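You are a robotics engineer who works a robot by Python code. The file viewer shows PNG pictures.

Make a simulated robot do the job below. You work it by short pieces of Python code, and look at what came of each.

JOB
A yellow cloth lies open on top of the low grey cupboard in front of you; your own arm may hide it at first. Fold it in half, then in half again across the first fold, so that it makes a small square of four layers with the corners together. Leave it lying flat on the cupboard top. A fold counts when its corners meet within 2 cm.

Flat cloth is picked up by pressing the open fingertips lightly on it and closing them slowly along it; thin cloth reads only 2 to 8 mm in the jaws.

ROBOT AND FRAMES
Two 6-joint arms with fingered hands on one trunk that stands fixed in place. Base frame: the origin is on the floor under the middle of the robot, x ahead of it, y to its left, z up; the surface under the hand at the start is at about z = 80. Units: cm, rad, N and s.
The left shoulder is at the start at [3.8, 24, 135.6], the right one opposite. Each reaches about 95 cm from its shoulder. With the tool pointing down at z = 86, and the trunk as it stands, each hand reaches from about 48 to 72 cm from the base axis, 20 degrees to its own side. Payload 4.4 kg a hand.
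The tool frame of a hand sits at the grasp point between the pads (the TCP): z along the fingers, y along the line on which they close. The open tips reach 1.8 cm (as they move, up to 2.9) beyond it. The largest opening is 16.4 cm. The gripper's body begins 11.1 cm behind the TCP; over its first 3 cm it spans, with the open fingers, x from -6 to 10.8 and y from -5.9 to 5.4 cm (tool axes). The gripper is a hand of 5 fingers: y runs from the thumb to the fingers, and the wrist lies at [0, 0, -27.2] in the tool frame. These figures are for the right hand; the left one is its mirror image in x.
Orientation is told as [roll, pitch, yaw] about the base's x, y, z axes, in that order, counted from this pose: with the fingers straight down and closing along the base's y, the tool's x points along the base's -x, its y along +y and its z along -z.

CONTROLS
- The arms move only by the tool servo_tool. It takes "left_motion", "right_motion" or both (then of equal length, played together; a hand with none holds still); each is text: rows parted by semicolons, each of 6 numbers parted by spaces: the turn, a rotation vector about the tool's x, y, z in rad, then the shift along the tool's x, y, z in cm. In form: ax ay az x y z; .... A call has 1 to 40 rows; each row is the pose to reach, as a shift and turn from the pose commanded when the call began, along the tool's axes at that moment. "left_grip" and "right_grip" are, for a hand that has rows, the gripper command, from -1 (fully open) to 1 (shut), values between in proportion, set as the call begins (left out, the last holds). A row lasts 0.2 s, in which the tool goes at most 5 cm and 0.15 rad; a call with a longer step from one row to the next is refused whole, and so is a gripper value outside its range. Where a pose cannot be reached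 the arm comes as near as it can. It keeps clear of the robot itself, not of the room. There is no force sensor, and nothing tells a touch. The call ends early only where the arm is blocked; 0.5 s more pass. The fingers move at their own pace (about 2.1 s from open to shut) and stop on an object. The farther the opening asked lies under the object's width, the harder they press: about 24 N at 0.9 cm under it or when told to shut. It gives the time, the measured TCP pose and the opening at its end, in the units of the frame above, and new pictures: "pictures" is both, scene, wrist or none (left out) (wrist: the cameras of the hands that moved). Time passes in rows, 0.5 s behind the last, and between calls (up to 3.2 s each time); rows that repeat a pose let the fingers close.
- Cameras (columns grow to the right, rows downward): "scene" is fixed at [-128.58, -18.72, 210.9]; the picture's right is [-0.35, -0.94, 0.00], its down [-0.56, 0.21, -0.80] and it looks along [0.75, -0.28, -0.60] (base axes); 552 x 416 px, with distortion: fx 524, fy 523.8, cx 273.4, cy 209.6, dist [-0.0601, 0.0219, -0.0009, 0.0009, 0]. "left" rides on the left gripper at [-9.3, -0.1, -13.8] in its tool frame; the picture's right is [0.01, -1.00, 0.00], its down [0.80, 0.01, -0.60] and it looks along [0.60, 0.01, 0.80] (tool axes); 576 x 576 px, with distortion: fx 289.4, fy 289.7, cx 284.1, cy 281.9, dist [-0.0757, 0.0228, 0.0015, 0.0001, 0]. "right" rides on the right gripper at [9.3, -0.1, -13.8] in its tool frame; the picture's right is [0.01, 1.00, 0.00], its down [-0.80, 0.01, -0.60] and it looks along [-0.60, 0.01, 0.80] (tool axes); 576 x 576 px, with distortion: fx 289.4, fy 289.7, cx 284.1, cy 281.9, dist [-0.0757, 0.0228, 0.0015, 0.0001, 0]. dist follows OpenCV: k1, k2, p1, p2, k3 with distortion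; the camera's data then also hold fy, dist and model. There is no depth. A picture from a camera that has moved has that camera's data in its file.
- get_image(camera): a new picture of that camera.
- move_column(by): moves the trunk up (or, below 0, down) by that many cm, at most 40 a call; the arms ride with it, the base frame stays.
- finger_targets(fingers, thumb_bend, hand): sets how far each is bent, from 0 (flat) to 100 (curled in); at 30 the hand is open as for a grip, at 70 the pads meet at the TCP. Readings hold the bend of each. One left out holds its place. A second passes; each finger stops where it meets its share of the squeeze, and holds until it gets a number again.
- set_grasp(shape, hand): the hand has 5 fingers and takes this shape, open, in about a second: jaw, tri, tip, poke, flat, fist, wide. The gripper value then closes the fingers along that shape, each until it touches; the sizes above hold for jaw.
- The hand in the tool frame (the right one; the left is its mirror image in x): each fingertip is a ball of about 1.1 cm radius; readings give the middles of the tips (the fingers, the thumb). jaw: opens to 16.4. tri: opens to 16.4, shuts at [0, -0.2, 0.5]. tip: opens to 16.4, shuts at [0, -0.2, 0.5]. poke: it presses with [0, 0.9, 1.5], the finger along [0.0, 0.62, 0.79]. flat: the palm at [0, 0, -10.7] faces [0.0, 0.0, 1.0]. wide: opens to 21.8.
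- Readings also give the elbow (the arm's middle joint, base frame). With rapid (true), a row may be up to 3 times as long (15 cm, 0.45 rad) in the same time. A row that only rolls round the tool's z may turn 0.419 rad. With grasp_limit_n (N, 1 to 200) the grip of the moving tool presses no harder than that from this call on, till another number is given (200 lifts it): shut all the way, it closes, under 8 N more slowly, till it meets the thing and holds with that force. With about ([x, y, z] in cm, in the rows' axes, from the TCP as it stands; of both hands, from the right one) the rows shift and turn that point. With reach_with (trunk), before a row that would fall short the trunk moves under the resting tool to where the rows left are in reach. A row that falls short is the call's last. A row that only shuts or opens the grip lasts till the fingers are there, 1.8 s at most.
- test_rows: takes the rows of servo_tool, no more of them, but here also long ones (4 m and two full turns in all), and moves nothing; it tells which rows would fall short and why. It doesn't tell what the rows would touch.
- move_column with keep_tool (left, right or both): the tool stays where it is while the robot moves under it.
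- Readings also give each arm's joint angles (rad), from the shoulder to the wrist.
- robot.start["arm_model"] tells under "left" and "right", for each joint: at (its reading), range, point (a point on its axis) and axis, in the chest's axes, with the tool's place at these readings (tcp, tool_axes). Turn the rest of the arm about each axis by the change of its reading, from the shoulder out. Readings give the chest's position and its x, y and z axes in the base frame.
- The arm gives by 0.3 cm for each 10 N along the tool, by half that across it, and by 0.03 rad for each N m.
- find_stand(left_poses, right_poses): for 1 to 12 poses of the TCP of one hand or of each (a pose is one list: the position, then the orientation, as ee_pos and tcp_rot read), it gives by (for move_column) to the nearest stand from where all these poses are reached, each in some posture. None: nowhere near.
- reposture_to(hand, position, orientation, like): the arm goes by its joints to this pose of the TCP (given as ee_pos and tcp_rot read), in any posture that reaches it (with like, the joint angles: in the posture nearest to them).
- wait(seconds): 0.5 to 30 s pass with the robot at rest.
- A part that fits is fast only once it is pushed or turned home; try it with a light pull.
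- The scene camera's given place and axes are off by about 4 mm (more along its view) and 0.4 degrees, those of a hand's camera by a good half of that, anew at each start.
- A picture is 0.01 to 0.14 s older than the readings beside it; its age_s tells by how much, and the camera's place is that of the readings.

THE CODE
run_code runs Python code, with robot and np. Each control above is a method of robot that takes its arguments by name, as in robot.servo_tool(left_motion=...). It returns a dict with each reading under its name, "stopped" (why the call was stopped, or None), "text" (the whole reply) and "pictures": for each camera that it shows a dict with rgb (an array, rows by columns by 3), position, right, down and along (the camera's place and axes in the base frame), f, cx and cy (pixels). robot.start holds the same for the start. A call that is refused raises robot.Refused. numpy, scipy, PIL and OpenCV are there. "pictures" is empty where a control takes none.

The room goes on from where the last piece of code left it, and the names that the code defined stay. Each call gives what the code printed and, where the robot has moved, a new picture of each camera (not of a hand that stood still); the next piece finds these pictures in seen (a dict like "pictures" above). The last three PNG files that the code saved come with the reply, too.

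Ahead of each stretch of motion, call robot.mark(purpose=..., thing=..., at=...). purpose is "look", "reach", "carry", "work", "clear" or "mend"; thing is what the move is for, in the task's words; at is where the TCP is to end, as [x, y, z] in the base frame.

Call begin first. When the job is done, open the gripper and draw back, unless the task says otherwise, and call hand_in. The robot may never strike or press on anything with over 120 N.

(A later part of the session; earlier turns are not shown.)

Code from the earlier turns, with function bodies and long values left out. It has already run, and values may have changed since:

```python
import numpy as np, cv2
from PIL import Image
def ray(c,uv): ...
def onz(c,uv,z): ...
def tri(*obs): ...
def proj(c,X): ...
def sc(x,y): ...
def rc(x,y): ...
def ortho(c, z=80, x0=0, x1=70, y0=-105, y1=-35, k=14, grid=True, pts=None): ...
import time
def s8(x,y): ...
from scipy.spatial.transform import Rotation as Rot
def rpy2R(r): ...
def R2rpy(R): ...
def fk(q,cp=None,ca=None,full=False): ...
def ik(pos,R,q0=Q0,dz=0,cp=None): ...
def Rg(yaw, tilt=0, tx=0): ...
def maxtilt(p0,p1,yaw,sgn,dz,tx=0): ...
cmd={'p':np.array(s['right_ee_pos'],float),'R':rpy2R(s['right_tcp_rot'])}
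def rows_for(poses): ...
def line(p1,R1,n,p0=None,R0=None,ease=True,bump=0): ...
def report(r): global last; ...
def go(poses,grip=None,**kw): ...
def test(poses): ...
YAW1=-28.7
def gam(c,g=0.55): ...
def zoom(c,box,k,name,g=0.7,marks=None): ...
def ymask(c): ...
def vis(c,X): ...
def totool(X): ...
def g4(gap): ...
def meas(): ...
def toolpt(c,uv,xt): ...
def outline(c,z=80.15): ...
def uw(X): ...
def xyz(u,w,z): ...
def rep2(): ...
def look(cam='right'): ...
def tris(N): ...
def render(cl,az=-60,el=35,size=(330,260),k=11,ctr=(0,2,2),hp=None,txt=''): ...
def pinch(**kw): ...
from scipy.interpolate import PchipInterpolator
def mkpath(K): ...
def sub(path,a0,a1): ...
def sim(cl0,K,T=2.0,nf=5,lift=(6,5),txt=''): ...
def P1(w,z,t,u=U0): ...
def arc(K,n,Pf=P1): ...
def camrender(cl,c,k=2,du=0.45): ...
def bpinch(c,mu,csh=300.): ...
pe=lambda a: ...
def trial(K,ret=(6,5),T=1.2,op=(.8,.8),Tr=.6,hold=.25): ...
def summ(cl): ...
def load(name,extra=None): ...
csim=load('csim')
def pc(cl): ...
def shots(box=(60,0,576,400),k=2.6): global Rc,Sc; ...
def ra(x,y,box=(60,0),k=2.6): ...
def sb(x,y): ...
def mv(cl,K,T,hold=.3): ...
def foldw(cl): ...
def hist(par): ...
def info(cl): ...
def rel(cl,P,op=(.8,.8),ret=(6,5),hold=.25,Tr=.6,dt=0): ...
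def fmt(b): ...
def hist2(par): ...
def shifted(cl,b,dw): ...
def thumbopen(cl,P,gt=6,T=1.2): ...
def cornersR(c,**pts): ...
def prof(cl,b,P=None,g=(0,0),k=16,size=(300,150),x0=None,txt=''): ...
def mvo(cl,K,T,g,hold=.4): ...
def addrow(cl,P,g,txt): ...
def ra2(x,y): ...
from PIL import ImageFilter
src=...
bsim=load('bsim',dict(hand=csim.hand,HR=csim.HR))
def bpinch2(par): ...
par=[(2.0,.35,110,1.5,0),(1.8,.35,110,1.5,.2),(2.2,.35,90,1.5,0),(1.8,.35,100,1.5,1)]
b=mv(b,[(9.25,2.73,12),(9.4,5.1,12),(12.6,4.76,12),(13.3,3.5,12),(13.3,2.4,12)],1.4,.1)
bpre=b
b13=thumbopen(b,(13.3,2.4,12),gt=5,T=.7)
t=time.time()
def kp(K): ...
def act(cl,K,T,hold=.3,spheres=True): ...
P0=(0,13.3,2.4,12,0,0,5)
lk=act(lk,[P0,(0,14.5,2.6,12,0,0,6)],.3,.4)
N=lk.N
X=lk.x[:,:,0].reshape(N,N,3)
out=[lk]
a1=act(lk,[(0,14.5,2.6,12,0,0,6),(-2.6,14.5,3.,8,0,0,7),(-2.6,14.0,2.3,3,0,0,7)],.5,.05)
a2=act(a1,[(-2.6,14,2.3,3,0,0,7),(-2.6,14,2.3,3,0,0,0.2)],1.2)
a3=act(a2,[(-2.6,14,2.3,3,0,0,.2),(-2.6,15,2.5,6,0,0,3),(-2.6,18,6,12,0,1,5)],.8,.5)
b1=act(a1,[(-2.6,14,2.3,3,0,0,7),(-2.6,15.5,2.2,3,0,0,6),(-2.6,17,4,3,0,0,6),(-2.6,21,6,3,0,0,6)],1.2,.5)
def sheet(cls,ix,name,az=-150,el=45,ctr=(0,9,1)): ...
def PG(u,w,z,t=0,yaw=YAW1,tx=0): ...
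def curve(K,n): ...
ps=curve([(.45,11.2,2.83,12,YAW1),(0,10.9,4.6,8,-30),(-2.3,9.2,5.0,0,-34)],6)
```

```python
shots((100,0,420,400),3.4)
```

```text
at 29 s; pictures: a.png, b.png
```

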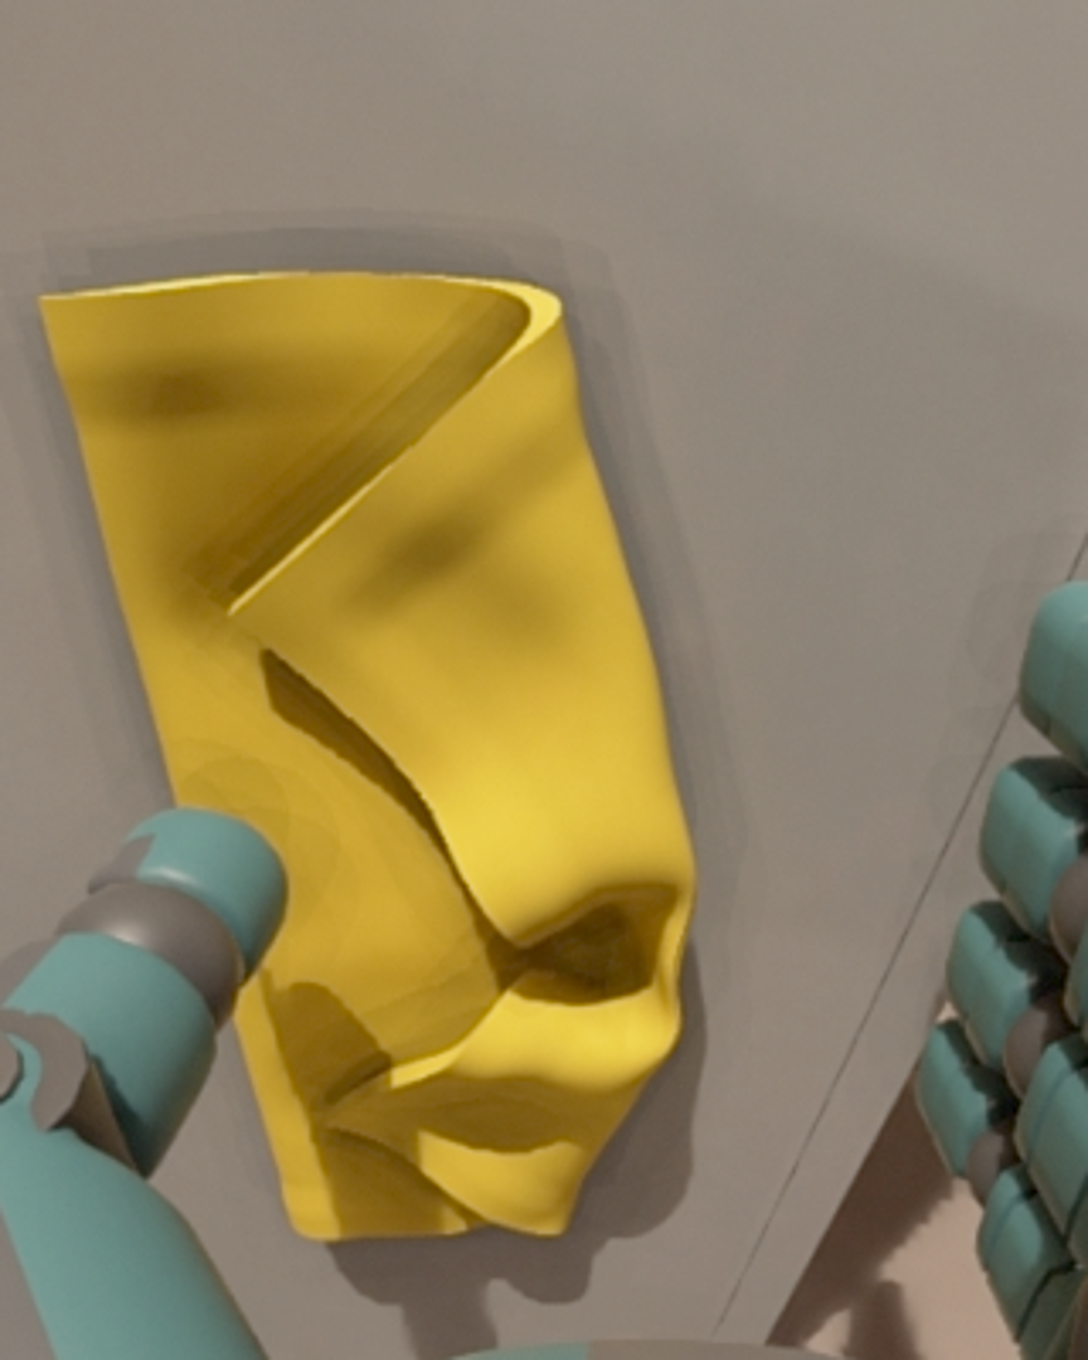

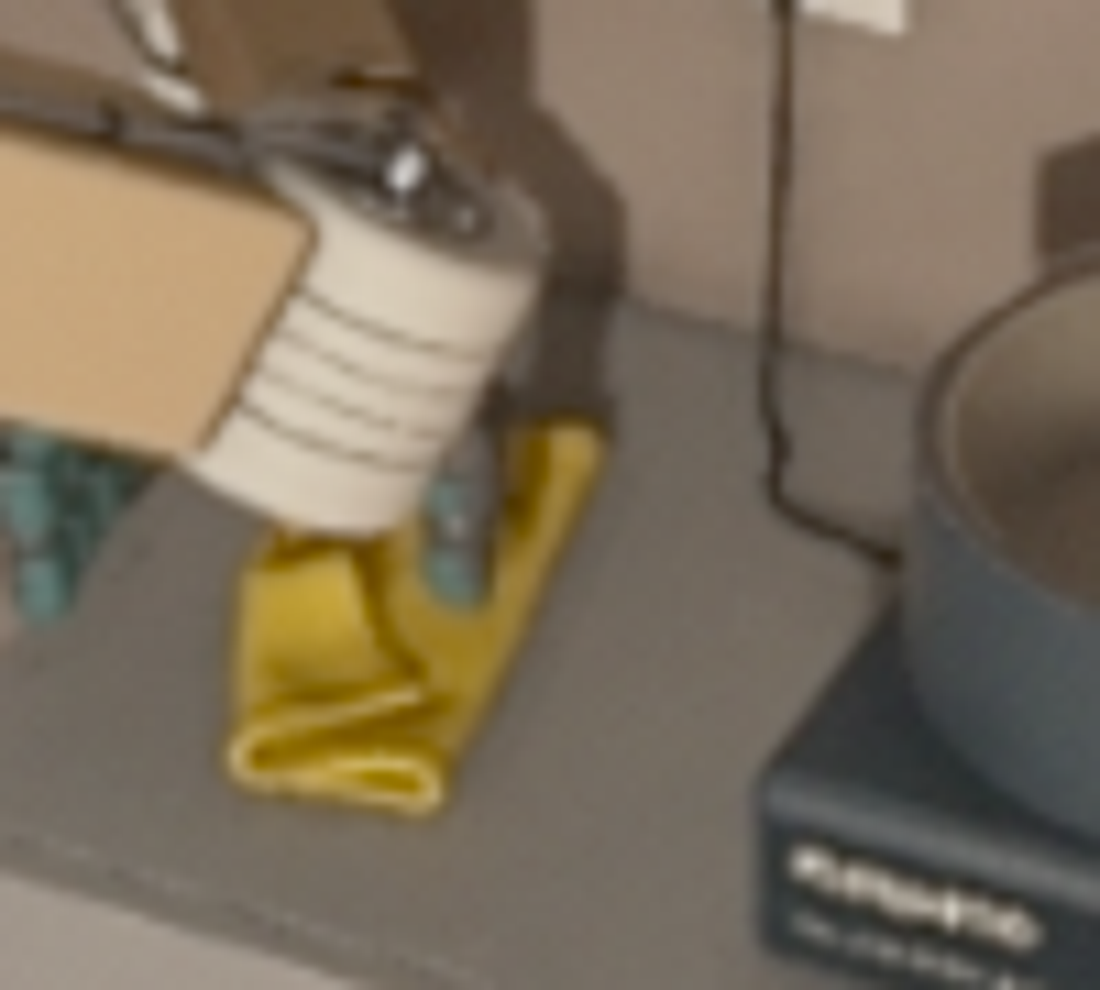

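```python
R14,S14=Rc,Sc
r=robot.wait(seconds=4)
shots((100,0,420,400),3.4)
d=np.abs(Rc['rgb'].astype(int)-R14['rgb']).max(2);print((d>30).sum())
```

```text
13
at 33 s; pictures: scene, a.png, b.png
```

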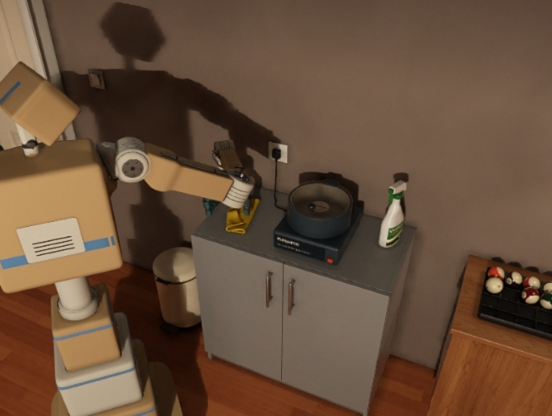

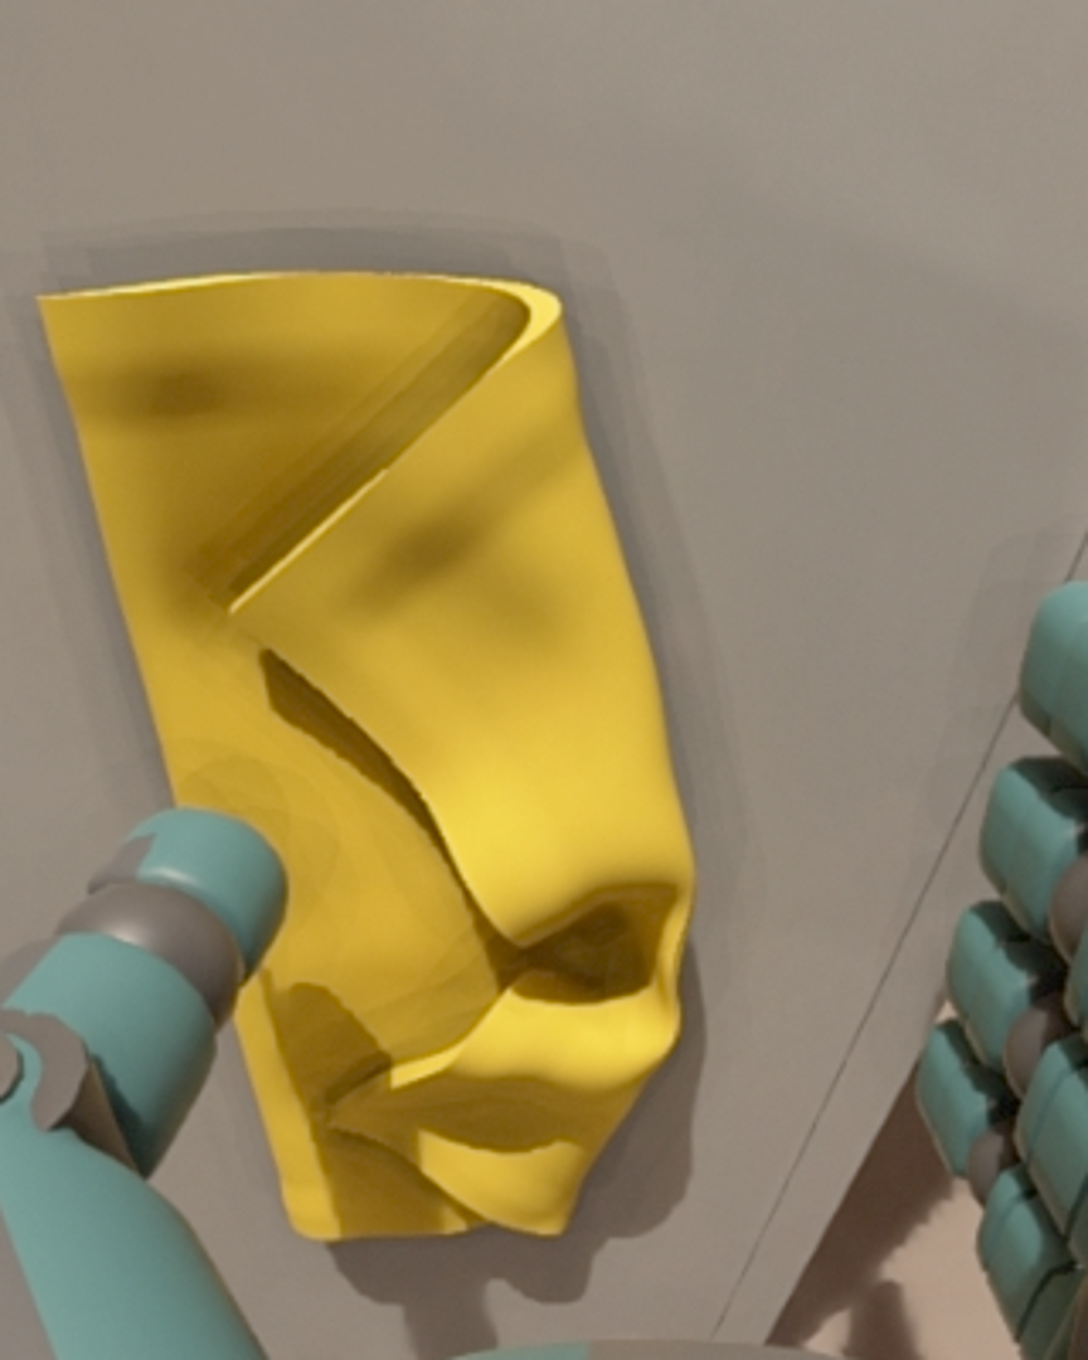

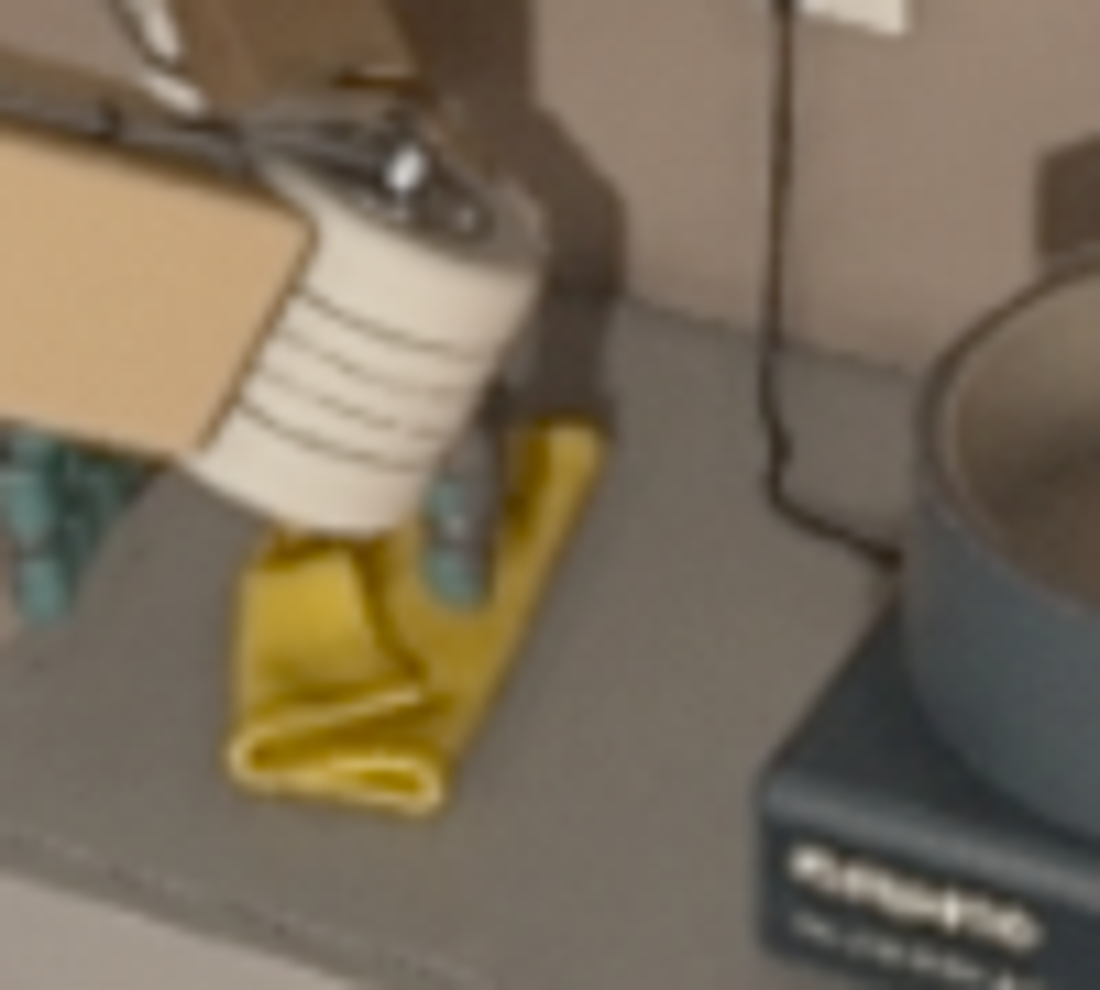

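```python
def ra3(x,y): return ra(x,y,(100,0),3.4)
Ss=[look('scene')['pictures']['scene']['rgb'].astype(float) for _ in range(6)];Sa=dict(S14,rgb=np.mean(Ss,0).astype(np.uint8))
rim=[(229,613),(350,715),(415,785),(450,855),(480,915),(520,947)]
k=22;box=(218,190,268,240)
im=np.array(Image.fromarray(gam(Sa,.7)).crop(box).resize((1100,1100),Image.LANCZOS).filter(ImageFilter.UnsharpMask(22,120,0)))
cols=[(255,0,0),(0,255,0),(0,0,255),(255,0,255),(0,255,255),(255,255,255)]
for p_,col in zip(rim,cols):
    for z in (1,2,3,4):
        X=onz(R14,ra3(*p_),80+z);q=proj(Sa,X)[0];q=(int((q[0]+.5-box[0])*k),int((q[1]+.5-box[1])*k));cv2.circle(im,q,3,col,-1);cv2.putText(im,str(z),(q[0]+4,q[1]),0,.45,col,1)
    print([uw(onz(R14,ra3(*p_),80+z)).round(1).tolist() for z in (1.5,2.5)])
# scene camera offset, from the thumb tip and fingertip
p,R=meas()
for tp in (last['right_fingertips'][0],last['right_fingertips'][4]):
    q=proj(Sa,p+R@np.array(tp))[0];q=(int((q[0]+.5-box[0])*k),int((q[1]+.5-box[1])*k));cv2.circle(im,q,int(1.3*524/216*k),(255,255,255),1)
for p_ in ((40,297),(560,310)):
    for z in (0,1,2):
        X=onz(R14,ra3(*p_),80+z);q=proj(Sa,X)[0];q=(int((q[0]+.5-box[0])*k),int((q[1]+.5-box[1])*k));cv2.circle(im,q,3,(255,0,0),-1);cv2.putText(im,str(z),(q[0]+4,q[1]),0,.45,(255,0,0),1)
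Image.fromarray(im).save('a.png')
zoom(R14,(150,160,320,370),6,'b.png',.8)
for n,p_,z in (('front',(690,880),2.2),('front2',(640,620),1.2),('C',(325,1125),1.3),('fold mid',(215,940),.9),('fold near',(40,297),1),('fold far',(295,1230),1)): print(n,uw(onz(R14,ra3(*p_),80+z)))
```

```text
[[-7.0, 2.4, 1.5], [-7.3, 2.9, 2.5]]
[[-5.0, 4.1, 1.5], [-5.4, 4.4, 2.5]]
[[-3.5, 5.0, 1.5], [-4.0, 5.3, 2.5]]
[[-1.9, 5.4, 1.5], [-2.4, 5.7, 2.5]]
[[-0.4, 5.8, 1.5], [-1.0, 6.0, 2.5]]
[[0.5, 6.5, 1.5], [-0.2, 6.7, 2.5]]
front [-1.36 10.17  2.2 ]
front2 [-6.19  9.54  1.2 ]
C [5.86 0.67 1.3 ]
fold mid [ 0.25 -0.46  0.9 ]
fold near [-11.94   0.75   1.  ]
fold far [10.39 -1.54  1.  ]
at 33 s; pictures: a.png, b.png
```

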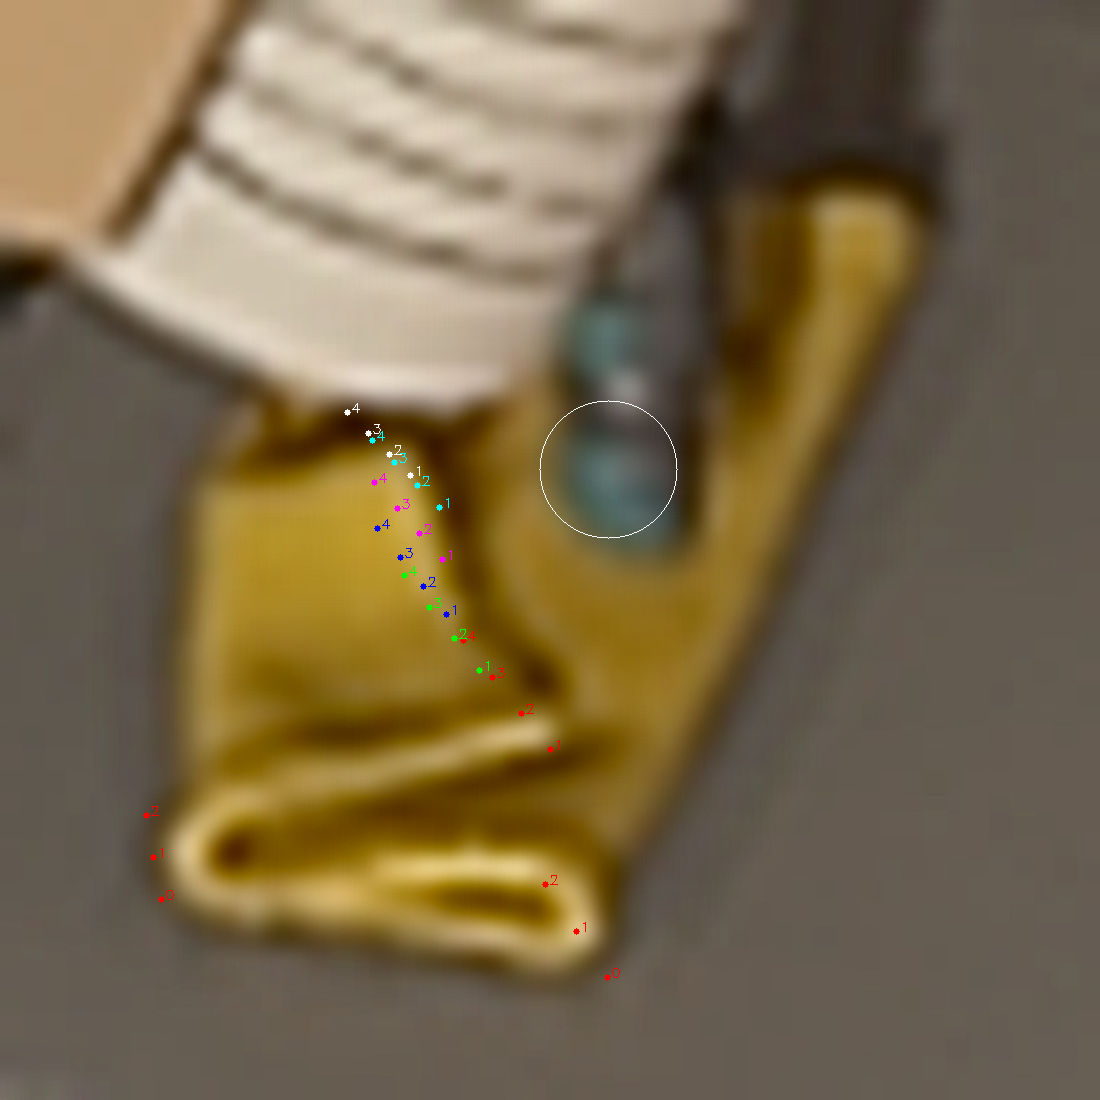

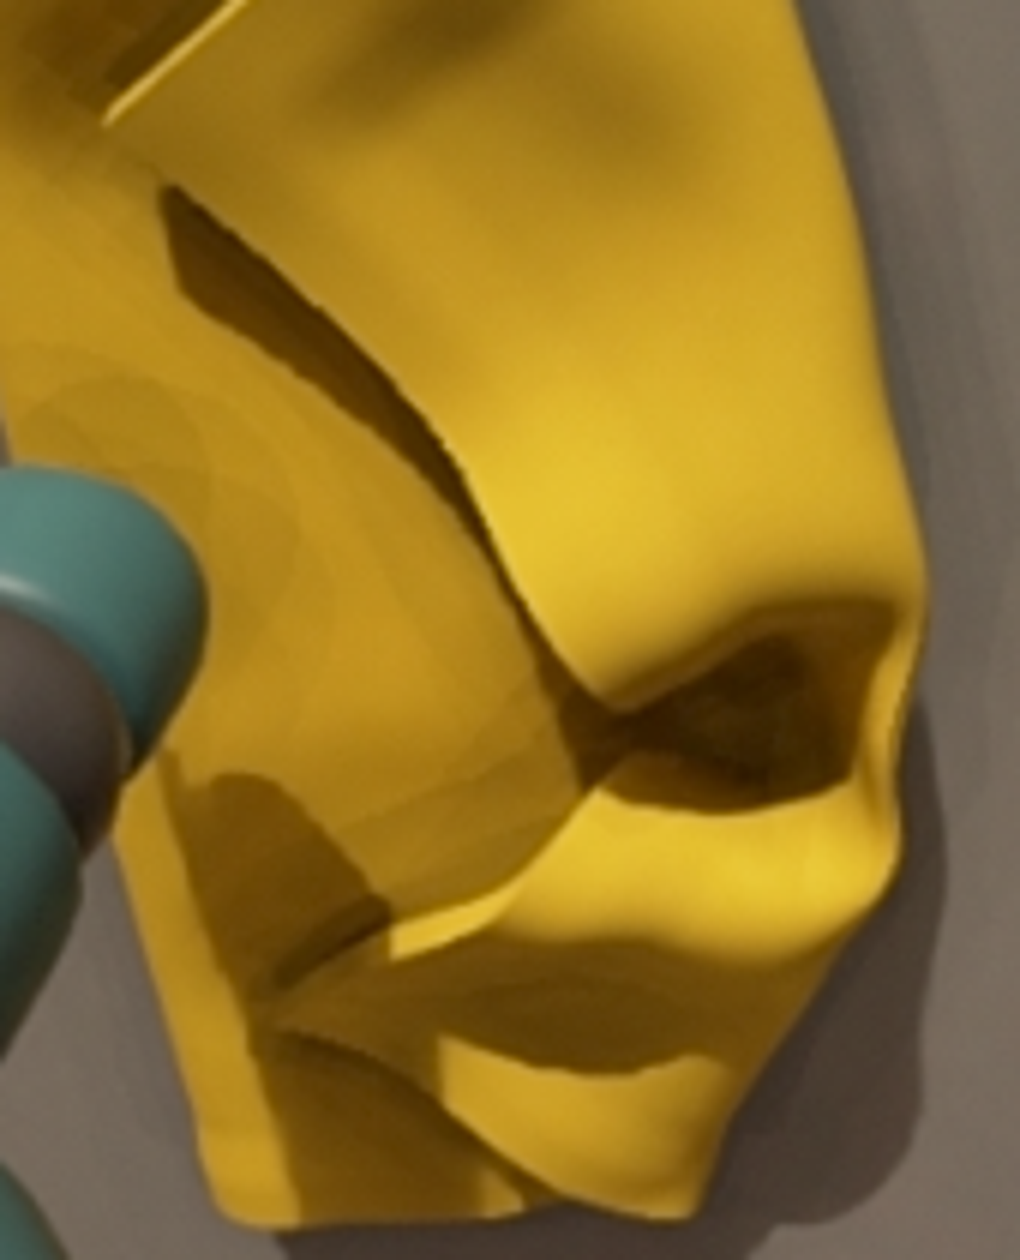

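```python
ps=curve([(-2.3,9.2,5.0,0,-34),(-1.95,8.0,4.6,0,-34)],5)+curve([(-1.95,8.0,4.6,0,-34),(-1.95,7.95,2.75,0,-34)],3)
robot.mark(purpose='mend',thing='yellow cloth: thumb under the rim of the strip',at=ps[-1][0].tolist())
r=go(ps,grip=g4(5.3),grasp_limit_n=12);rep2();shots((100,40,420,400),3.4)
```

```text
t 34.8 stopped None pos [ 36.64 -61.96  82.5 ] err [-0.07 -0.07 -0.25] rot err [ 0.52 -0.29 -0.25] gap 5.38 bend [57.0, 56.0]
 tips [[4.39, 3.84, 0.75], [1.41, 3.82, 0.71], [-1.46, 3.82, 0.63], [-4.29, 3.83, 0.75], [0.06, -4.21, 0.33]] q [-0.017, 0.997, 0.0, 1.395, -2.147, 1.447, 2.009]
 tips world [[35.12, -56.34, 81.69], [37.59, -58.01, 81.75], [39.98, -59.6, 81.84], [42.33, -61.17, 81.74], [34.25, -65.43, 82.21]]
 tcp uw [-1.98  7.86  2.5 ] tips uw [[-6.01, 12.06, 1.69], [-3.04, 11.78, 1.75], [-0.18, 11.53, 1.84], [2.64, 11.29, 1.74], [-2.4, 3.67, 2.21]]
at 35 s; pictures: scene, right, a.png, b.png
```

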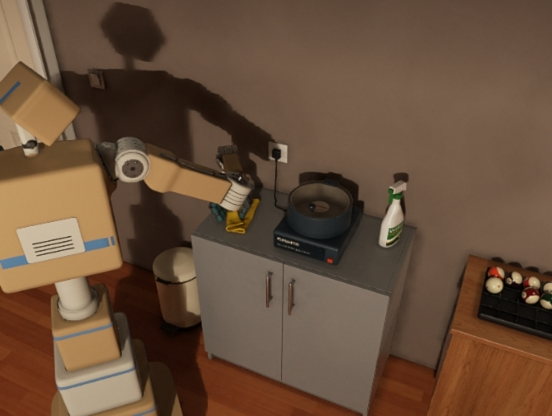

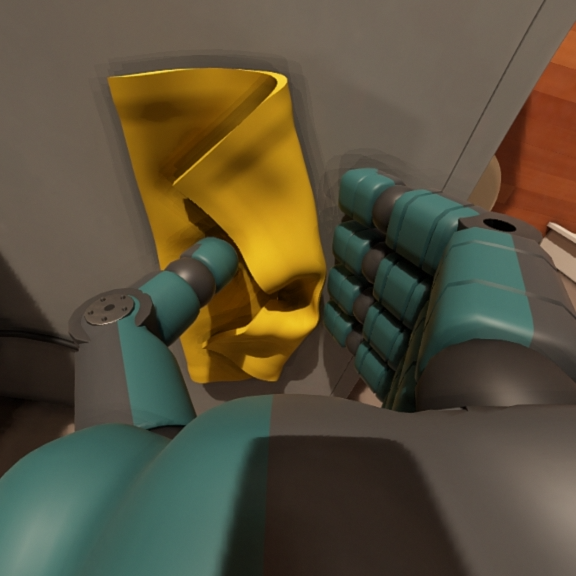

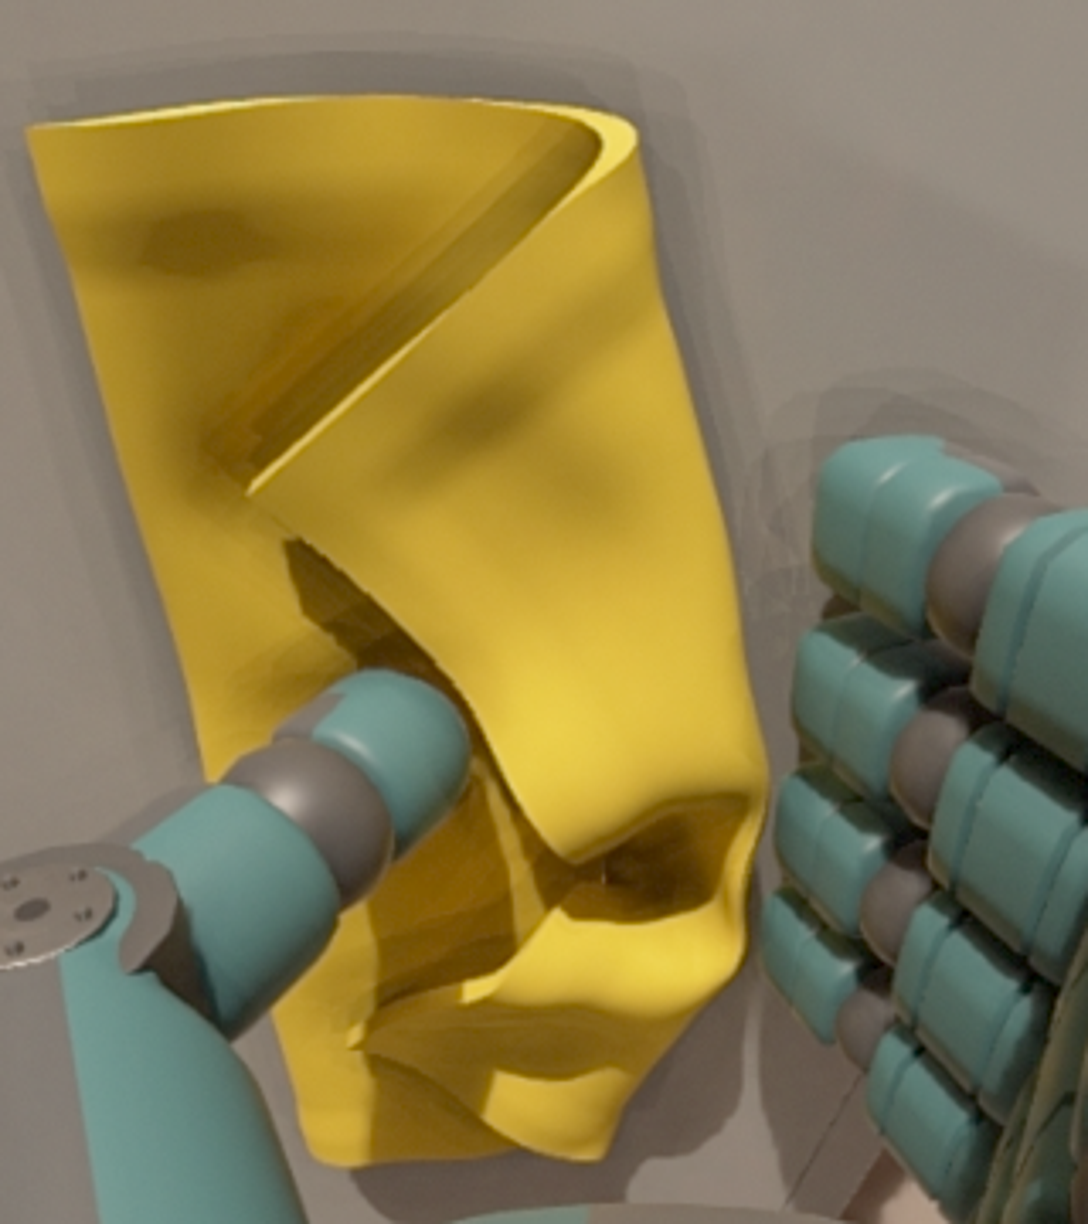

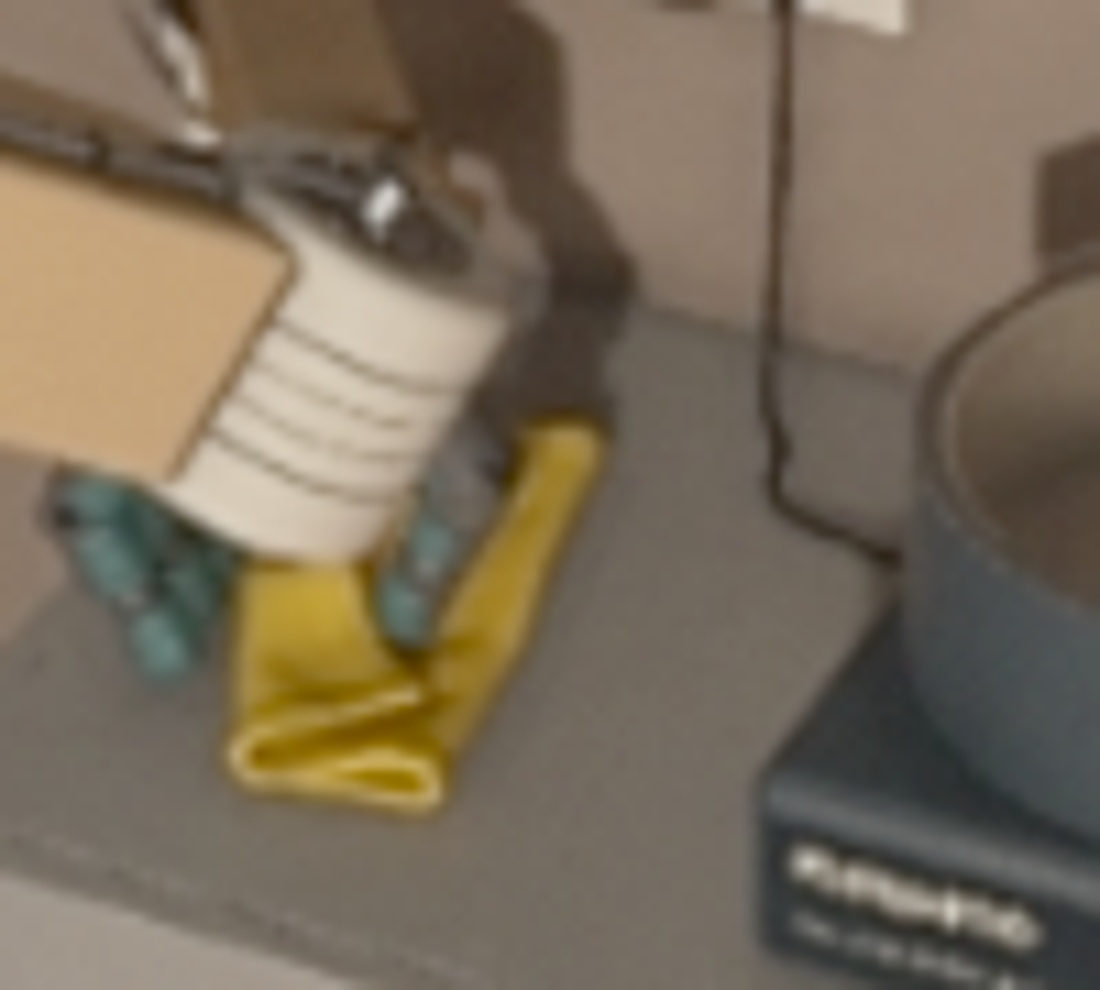

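```python
R15=Rc
def ra4(x,y): return ra(x,y,(100,40),3.4)
for n,a,b in (('rimtip',(520,947),(575,863)),('D',(229,613),(247,493))):
    x,e=tri((R14,ra3(*a)),(R15,ra4(*b)));print(n,uw(x),e)
ps=curve([(-1.95,7.95,2.75,0,-34),(-1.9,8.5,2.68,0,-34)],3)
robot.mark(purpose='mend',thing='yellow cloth: grip the strip as one layer',at=ps[-1][0].tolist())
r=go(ps,grip=g4(2.6),grasp_limit_n=7);rep2()
```

```text
rimtip [0.88 6.43 0.91] [0.08, 0.08]
D [-5.04 -0.68 -5.64] [0.03, 0.03]
t 35.9 stopped None pos [ 37.04 -61.66  82.28] err [ 0.02 -0.23 -0.4 ] rot err [ 0.63 -0.29 -0.19] gap 2.97 bend [64.0, 63.0]
 tips [[4.34, 2.32, 0.61], [1.46, 2.35, 0.63], [-1.38, 2.35, 0.61], [-4.26, 2.31, 0.61], [0.05, -2.85, 0.16]] q [-0.009, 0.986, 0.0, 1.396, -2.161, 1.456, 2.014]
 tips world [[34.72, -57.33, 81.62], [37.13, -58.9, 81.62], [39.49, -60.48, 81.65], [41.86, -62.12, 81.67], [35.41, -64.0, 82.15]]
 tcp uw [-1.77  8.31  2.28] tips uw [[-5.88, 11.0, 1.62], [-3.01, 10.77, 1.62], [-0.18, 10.52, 1.65], [2.68, 10.23, 1.67], [-2.07, 5.48, 2.15]]
at 36 s; pictures: scene, right
```

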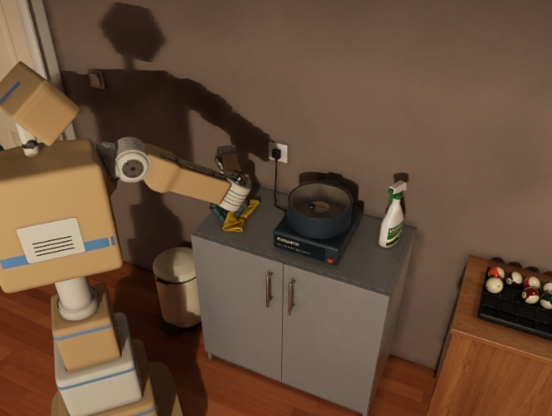

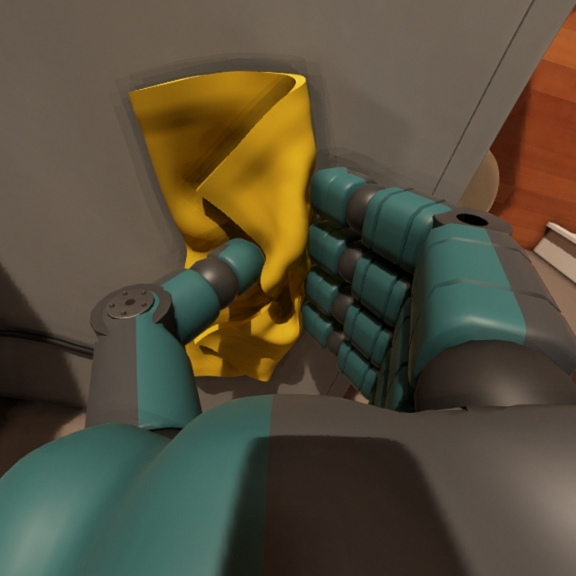

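```python
shots((100,40,420,400),3.4)
```

```text
at 36 s; pictures: a.png, b.png
```

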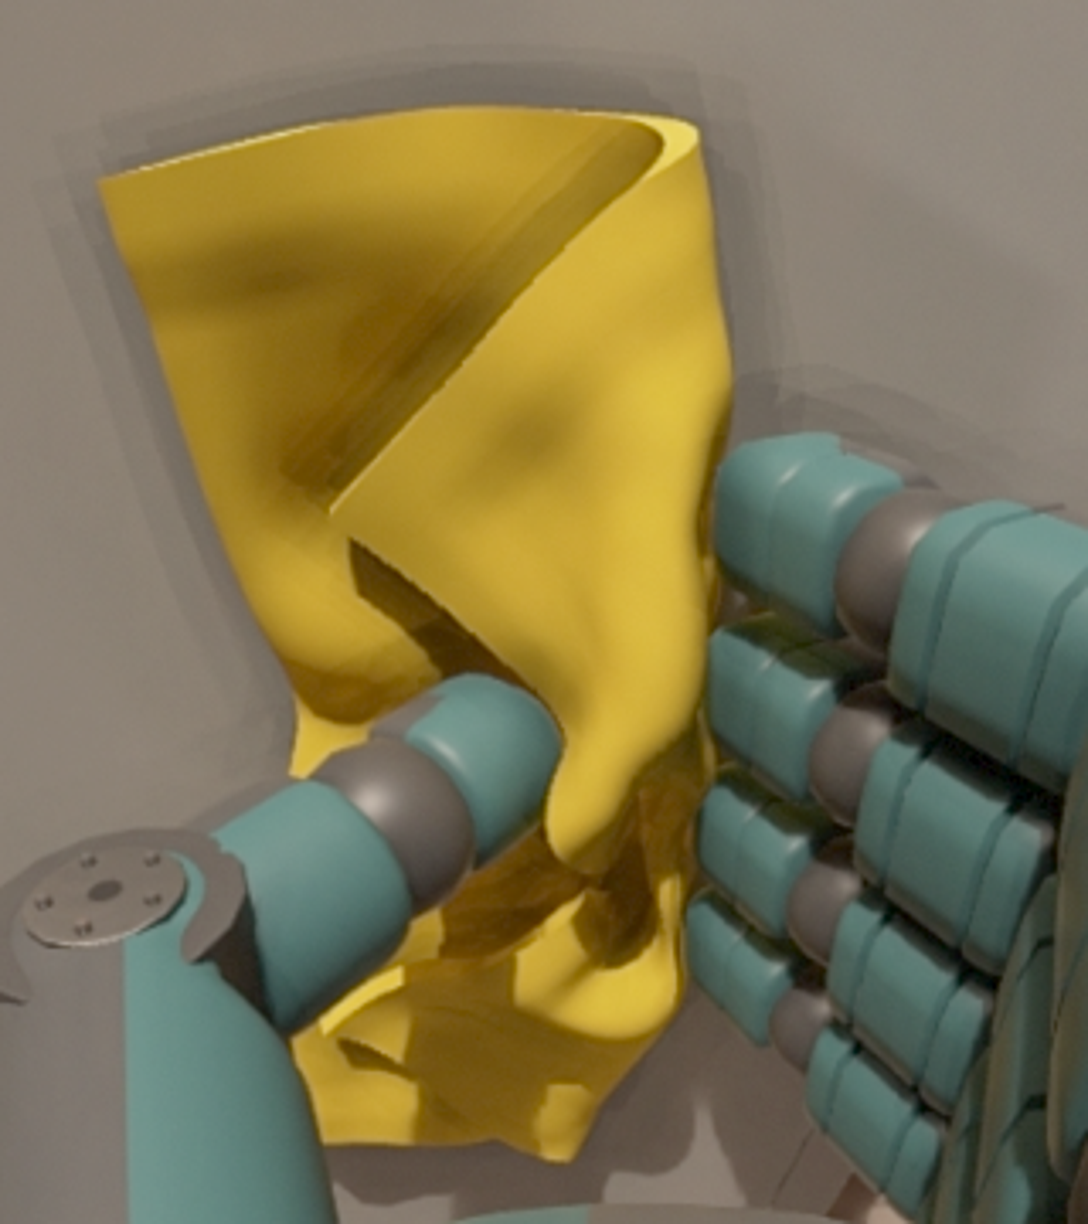

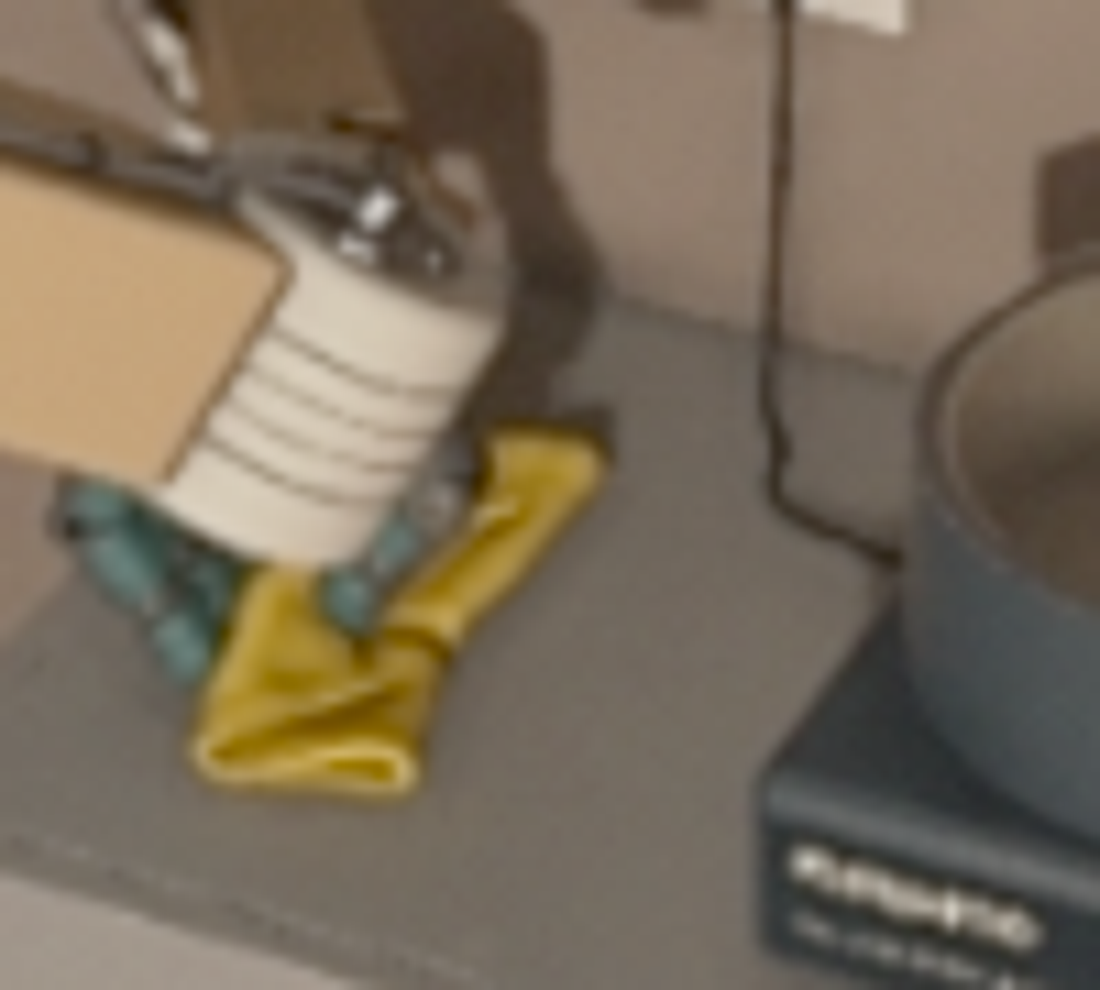

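```python
ps=curve([(-1.9,8.5,2.68,0,-34),(-1.9,8.8,4.0,0,-34)],3)
r=go(ps);rep2()
```

```text
t 37.4 stopped None pos [ 37.11 -61.2   83.71] err [-0.05 -0.03 -0.29] rot err [ 0.4  -0.34 -0.19] gap 2.46 bend [64.0, 63.0]
 tips [[4.3, 2.26, 0.65], [1.43, 2.29, 0.73], [-1.43, 2.31, 0.65], [-4.35, 2.33, 0.7], [-0.02, -2.69, 0.26]] q [-0.019, 1.016, 0.0, 1.438, -2.131, 1.47, 2.044]
 tips world [[34.8, -56.94, 83.02], [37.2, -58.51, 82.96], [39.58, -60.08, 83.05], [42.02, -61.69, 83.02], [35.63, -63.45, 83.47]]
 tcp uw [-1.93  8.75  3.71] tips uw [[-6.01, 11.38, 3.02], [-3.14, 11.15, 2.96], [-0.29, 10.92, 3.05], [2.62, 10.68, 3.02], [-2.15, 6.07, 3.47]]
at 37 s; pictures: scene, right
```

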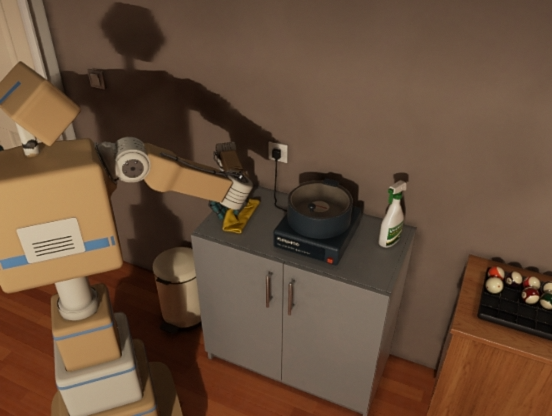

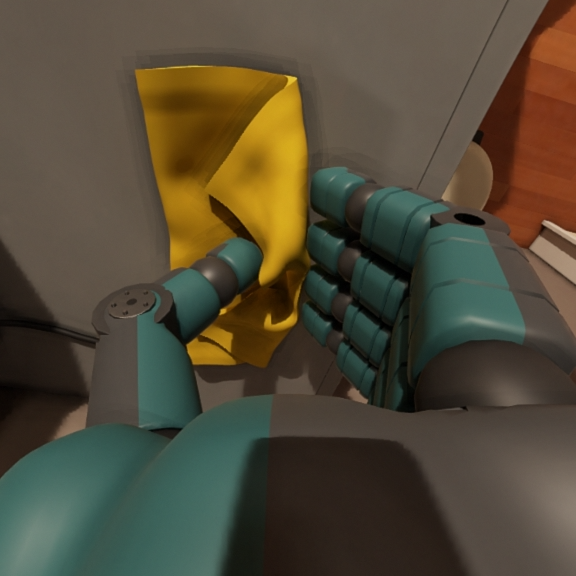

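```python
shots((100,40,420,400),3.4)
```

```text
at 37 s; pictures: a.png, b.png
```

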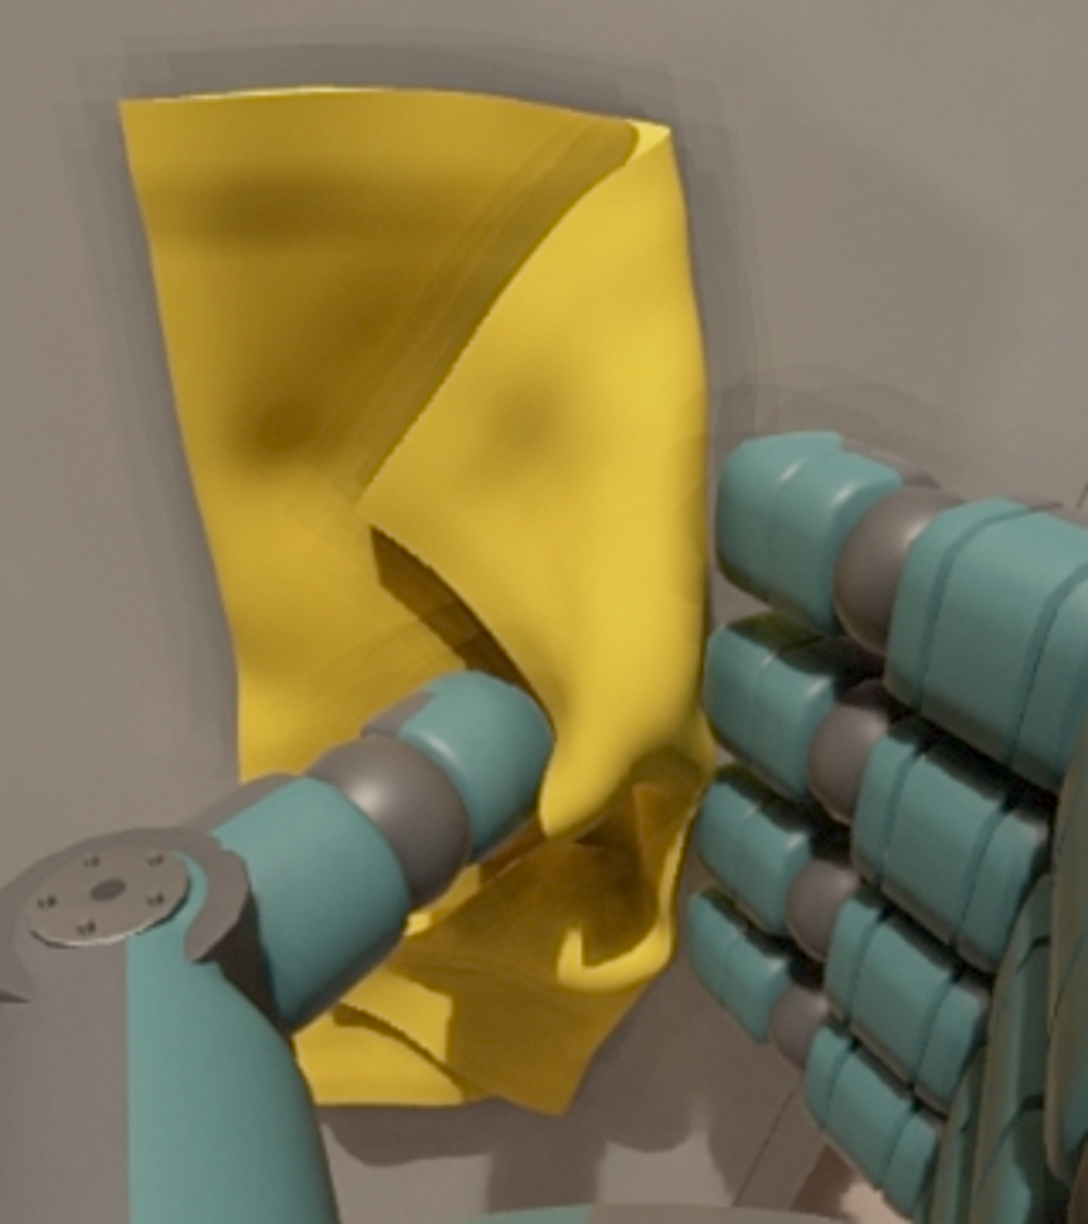

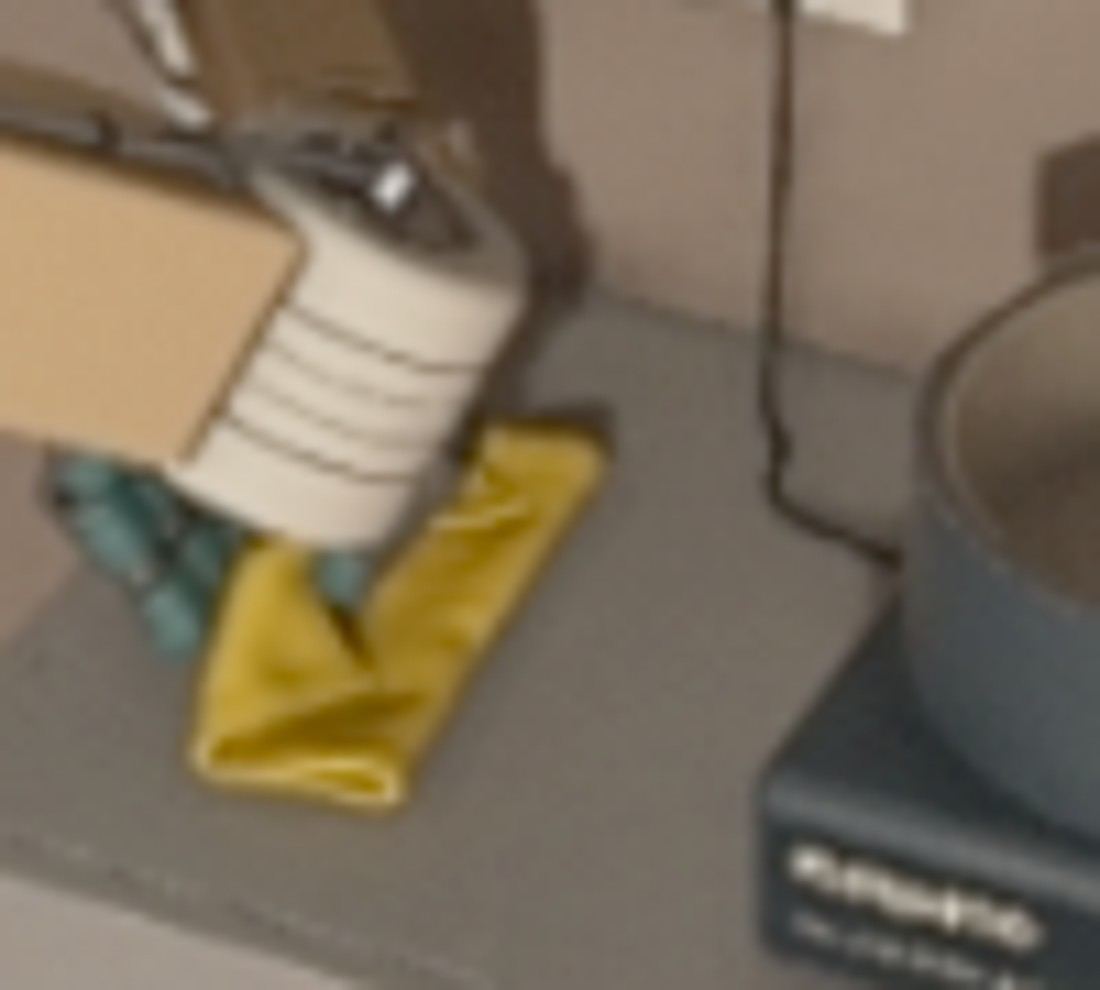

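```python
def about_thumb(uwz,t,yaw,ty):
    R=Rg(yaw,-t);return (xyz(*uwz)-R@np.array([0,ty,.28]),R)
th0=uw(cmd['p']+cmd['R']@np.array([0,-2.69,.28]));print(th0)
ps=[about_thumb(th0+np.array([0,.8,1.2])*a,-16*a,-34,-2.69) for a in (.2,.45,.75,1)]
test(ps)
robot.mark(purpose='mend',thing='yellow cloth: lift the rim of the strip',at=ps[-1][0].tolist())
r=go(ps);rep2();shots((100,40,420,400),3.4)
```

```text
[-2.15  6.12  3.72]
every row is in reach
right fingertips at the last pose, as now bent (base frame): [[35.2, -56.3, 85.6], [37.6, -57.9, 85.6], [39.9, -59.5, 85.6], [42.3, -61.1, 85.6], [36.0, -62.8, 84.6]]
t 38.5 stopped None pos [ 37.33 -60.81  85.58] err [-0.11 -0.19 -0.35] rot err [ 0.24 -0.06 -0.22] gap 2.55 bend [64.0, 63.0]
 tips [[4.31, 2.39, 0.68], [1.42, 2.45, 0.71], [-1.43, 2.41, 0.71], [-4.3, 2.38, 0.69], [-0.02, -2.69, 0.26]] q [-0.11, 1.138, 0.0, 1.351, -1.702, 1.278, 1.859]
 tips world [[35.13, -56.35, 85.57], [37.57, -57.9, 85.56], [39.92, -59.52, 85.55], [42.28, -61.14, 85.57], [35.95, -62.91, 84.6]]
 tcp uw [-1.92  9.2   5.58] tips uw [[-5.99, 12.06, 5.57], [-3.11, 11.86, 5.56], [-0.27, 11.57, 5.55], [2.58, 11.28, 5.57], [-2.12, 6.69, 4.6]]
at 39 s; pictures: scene, right, a.png, b.png
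```

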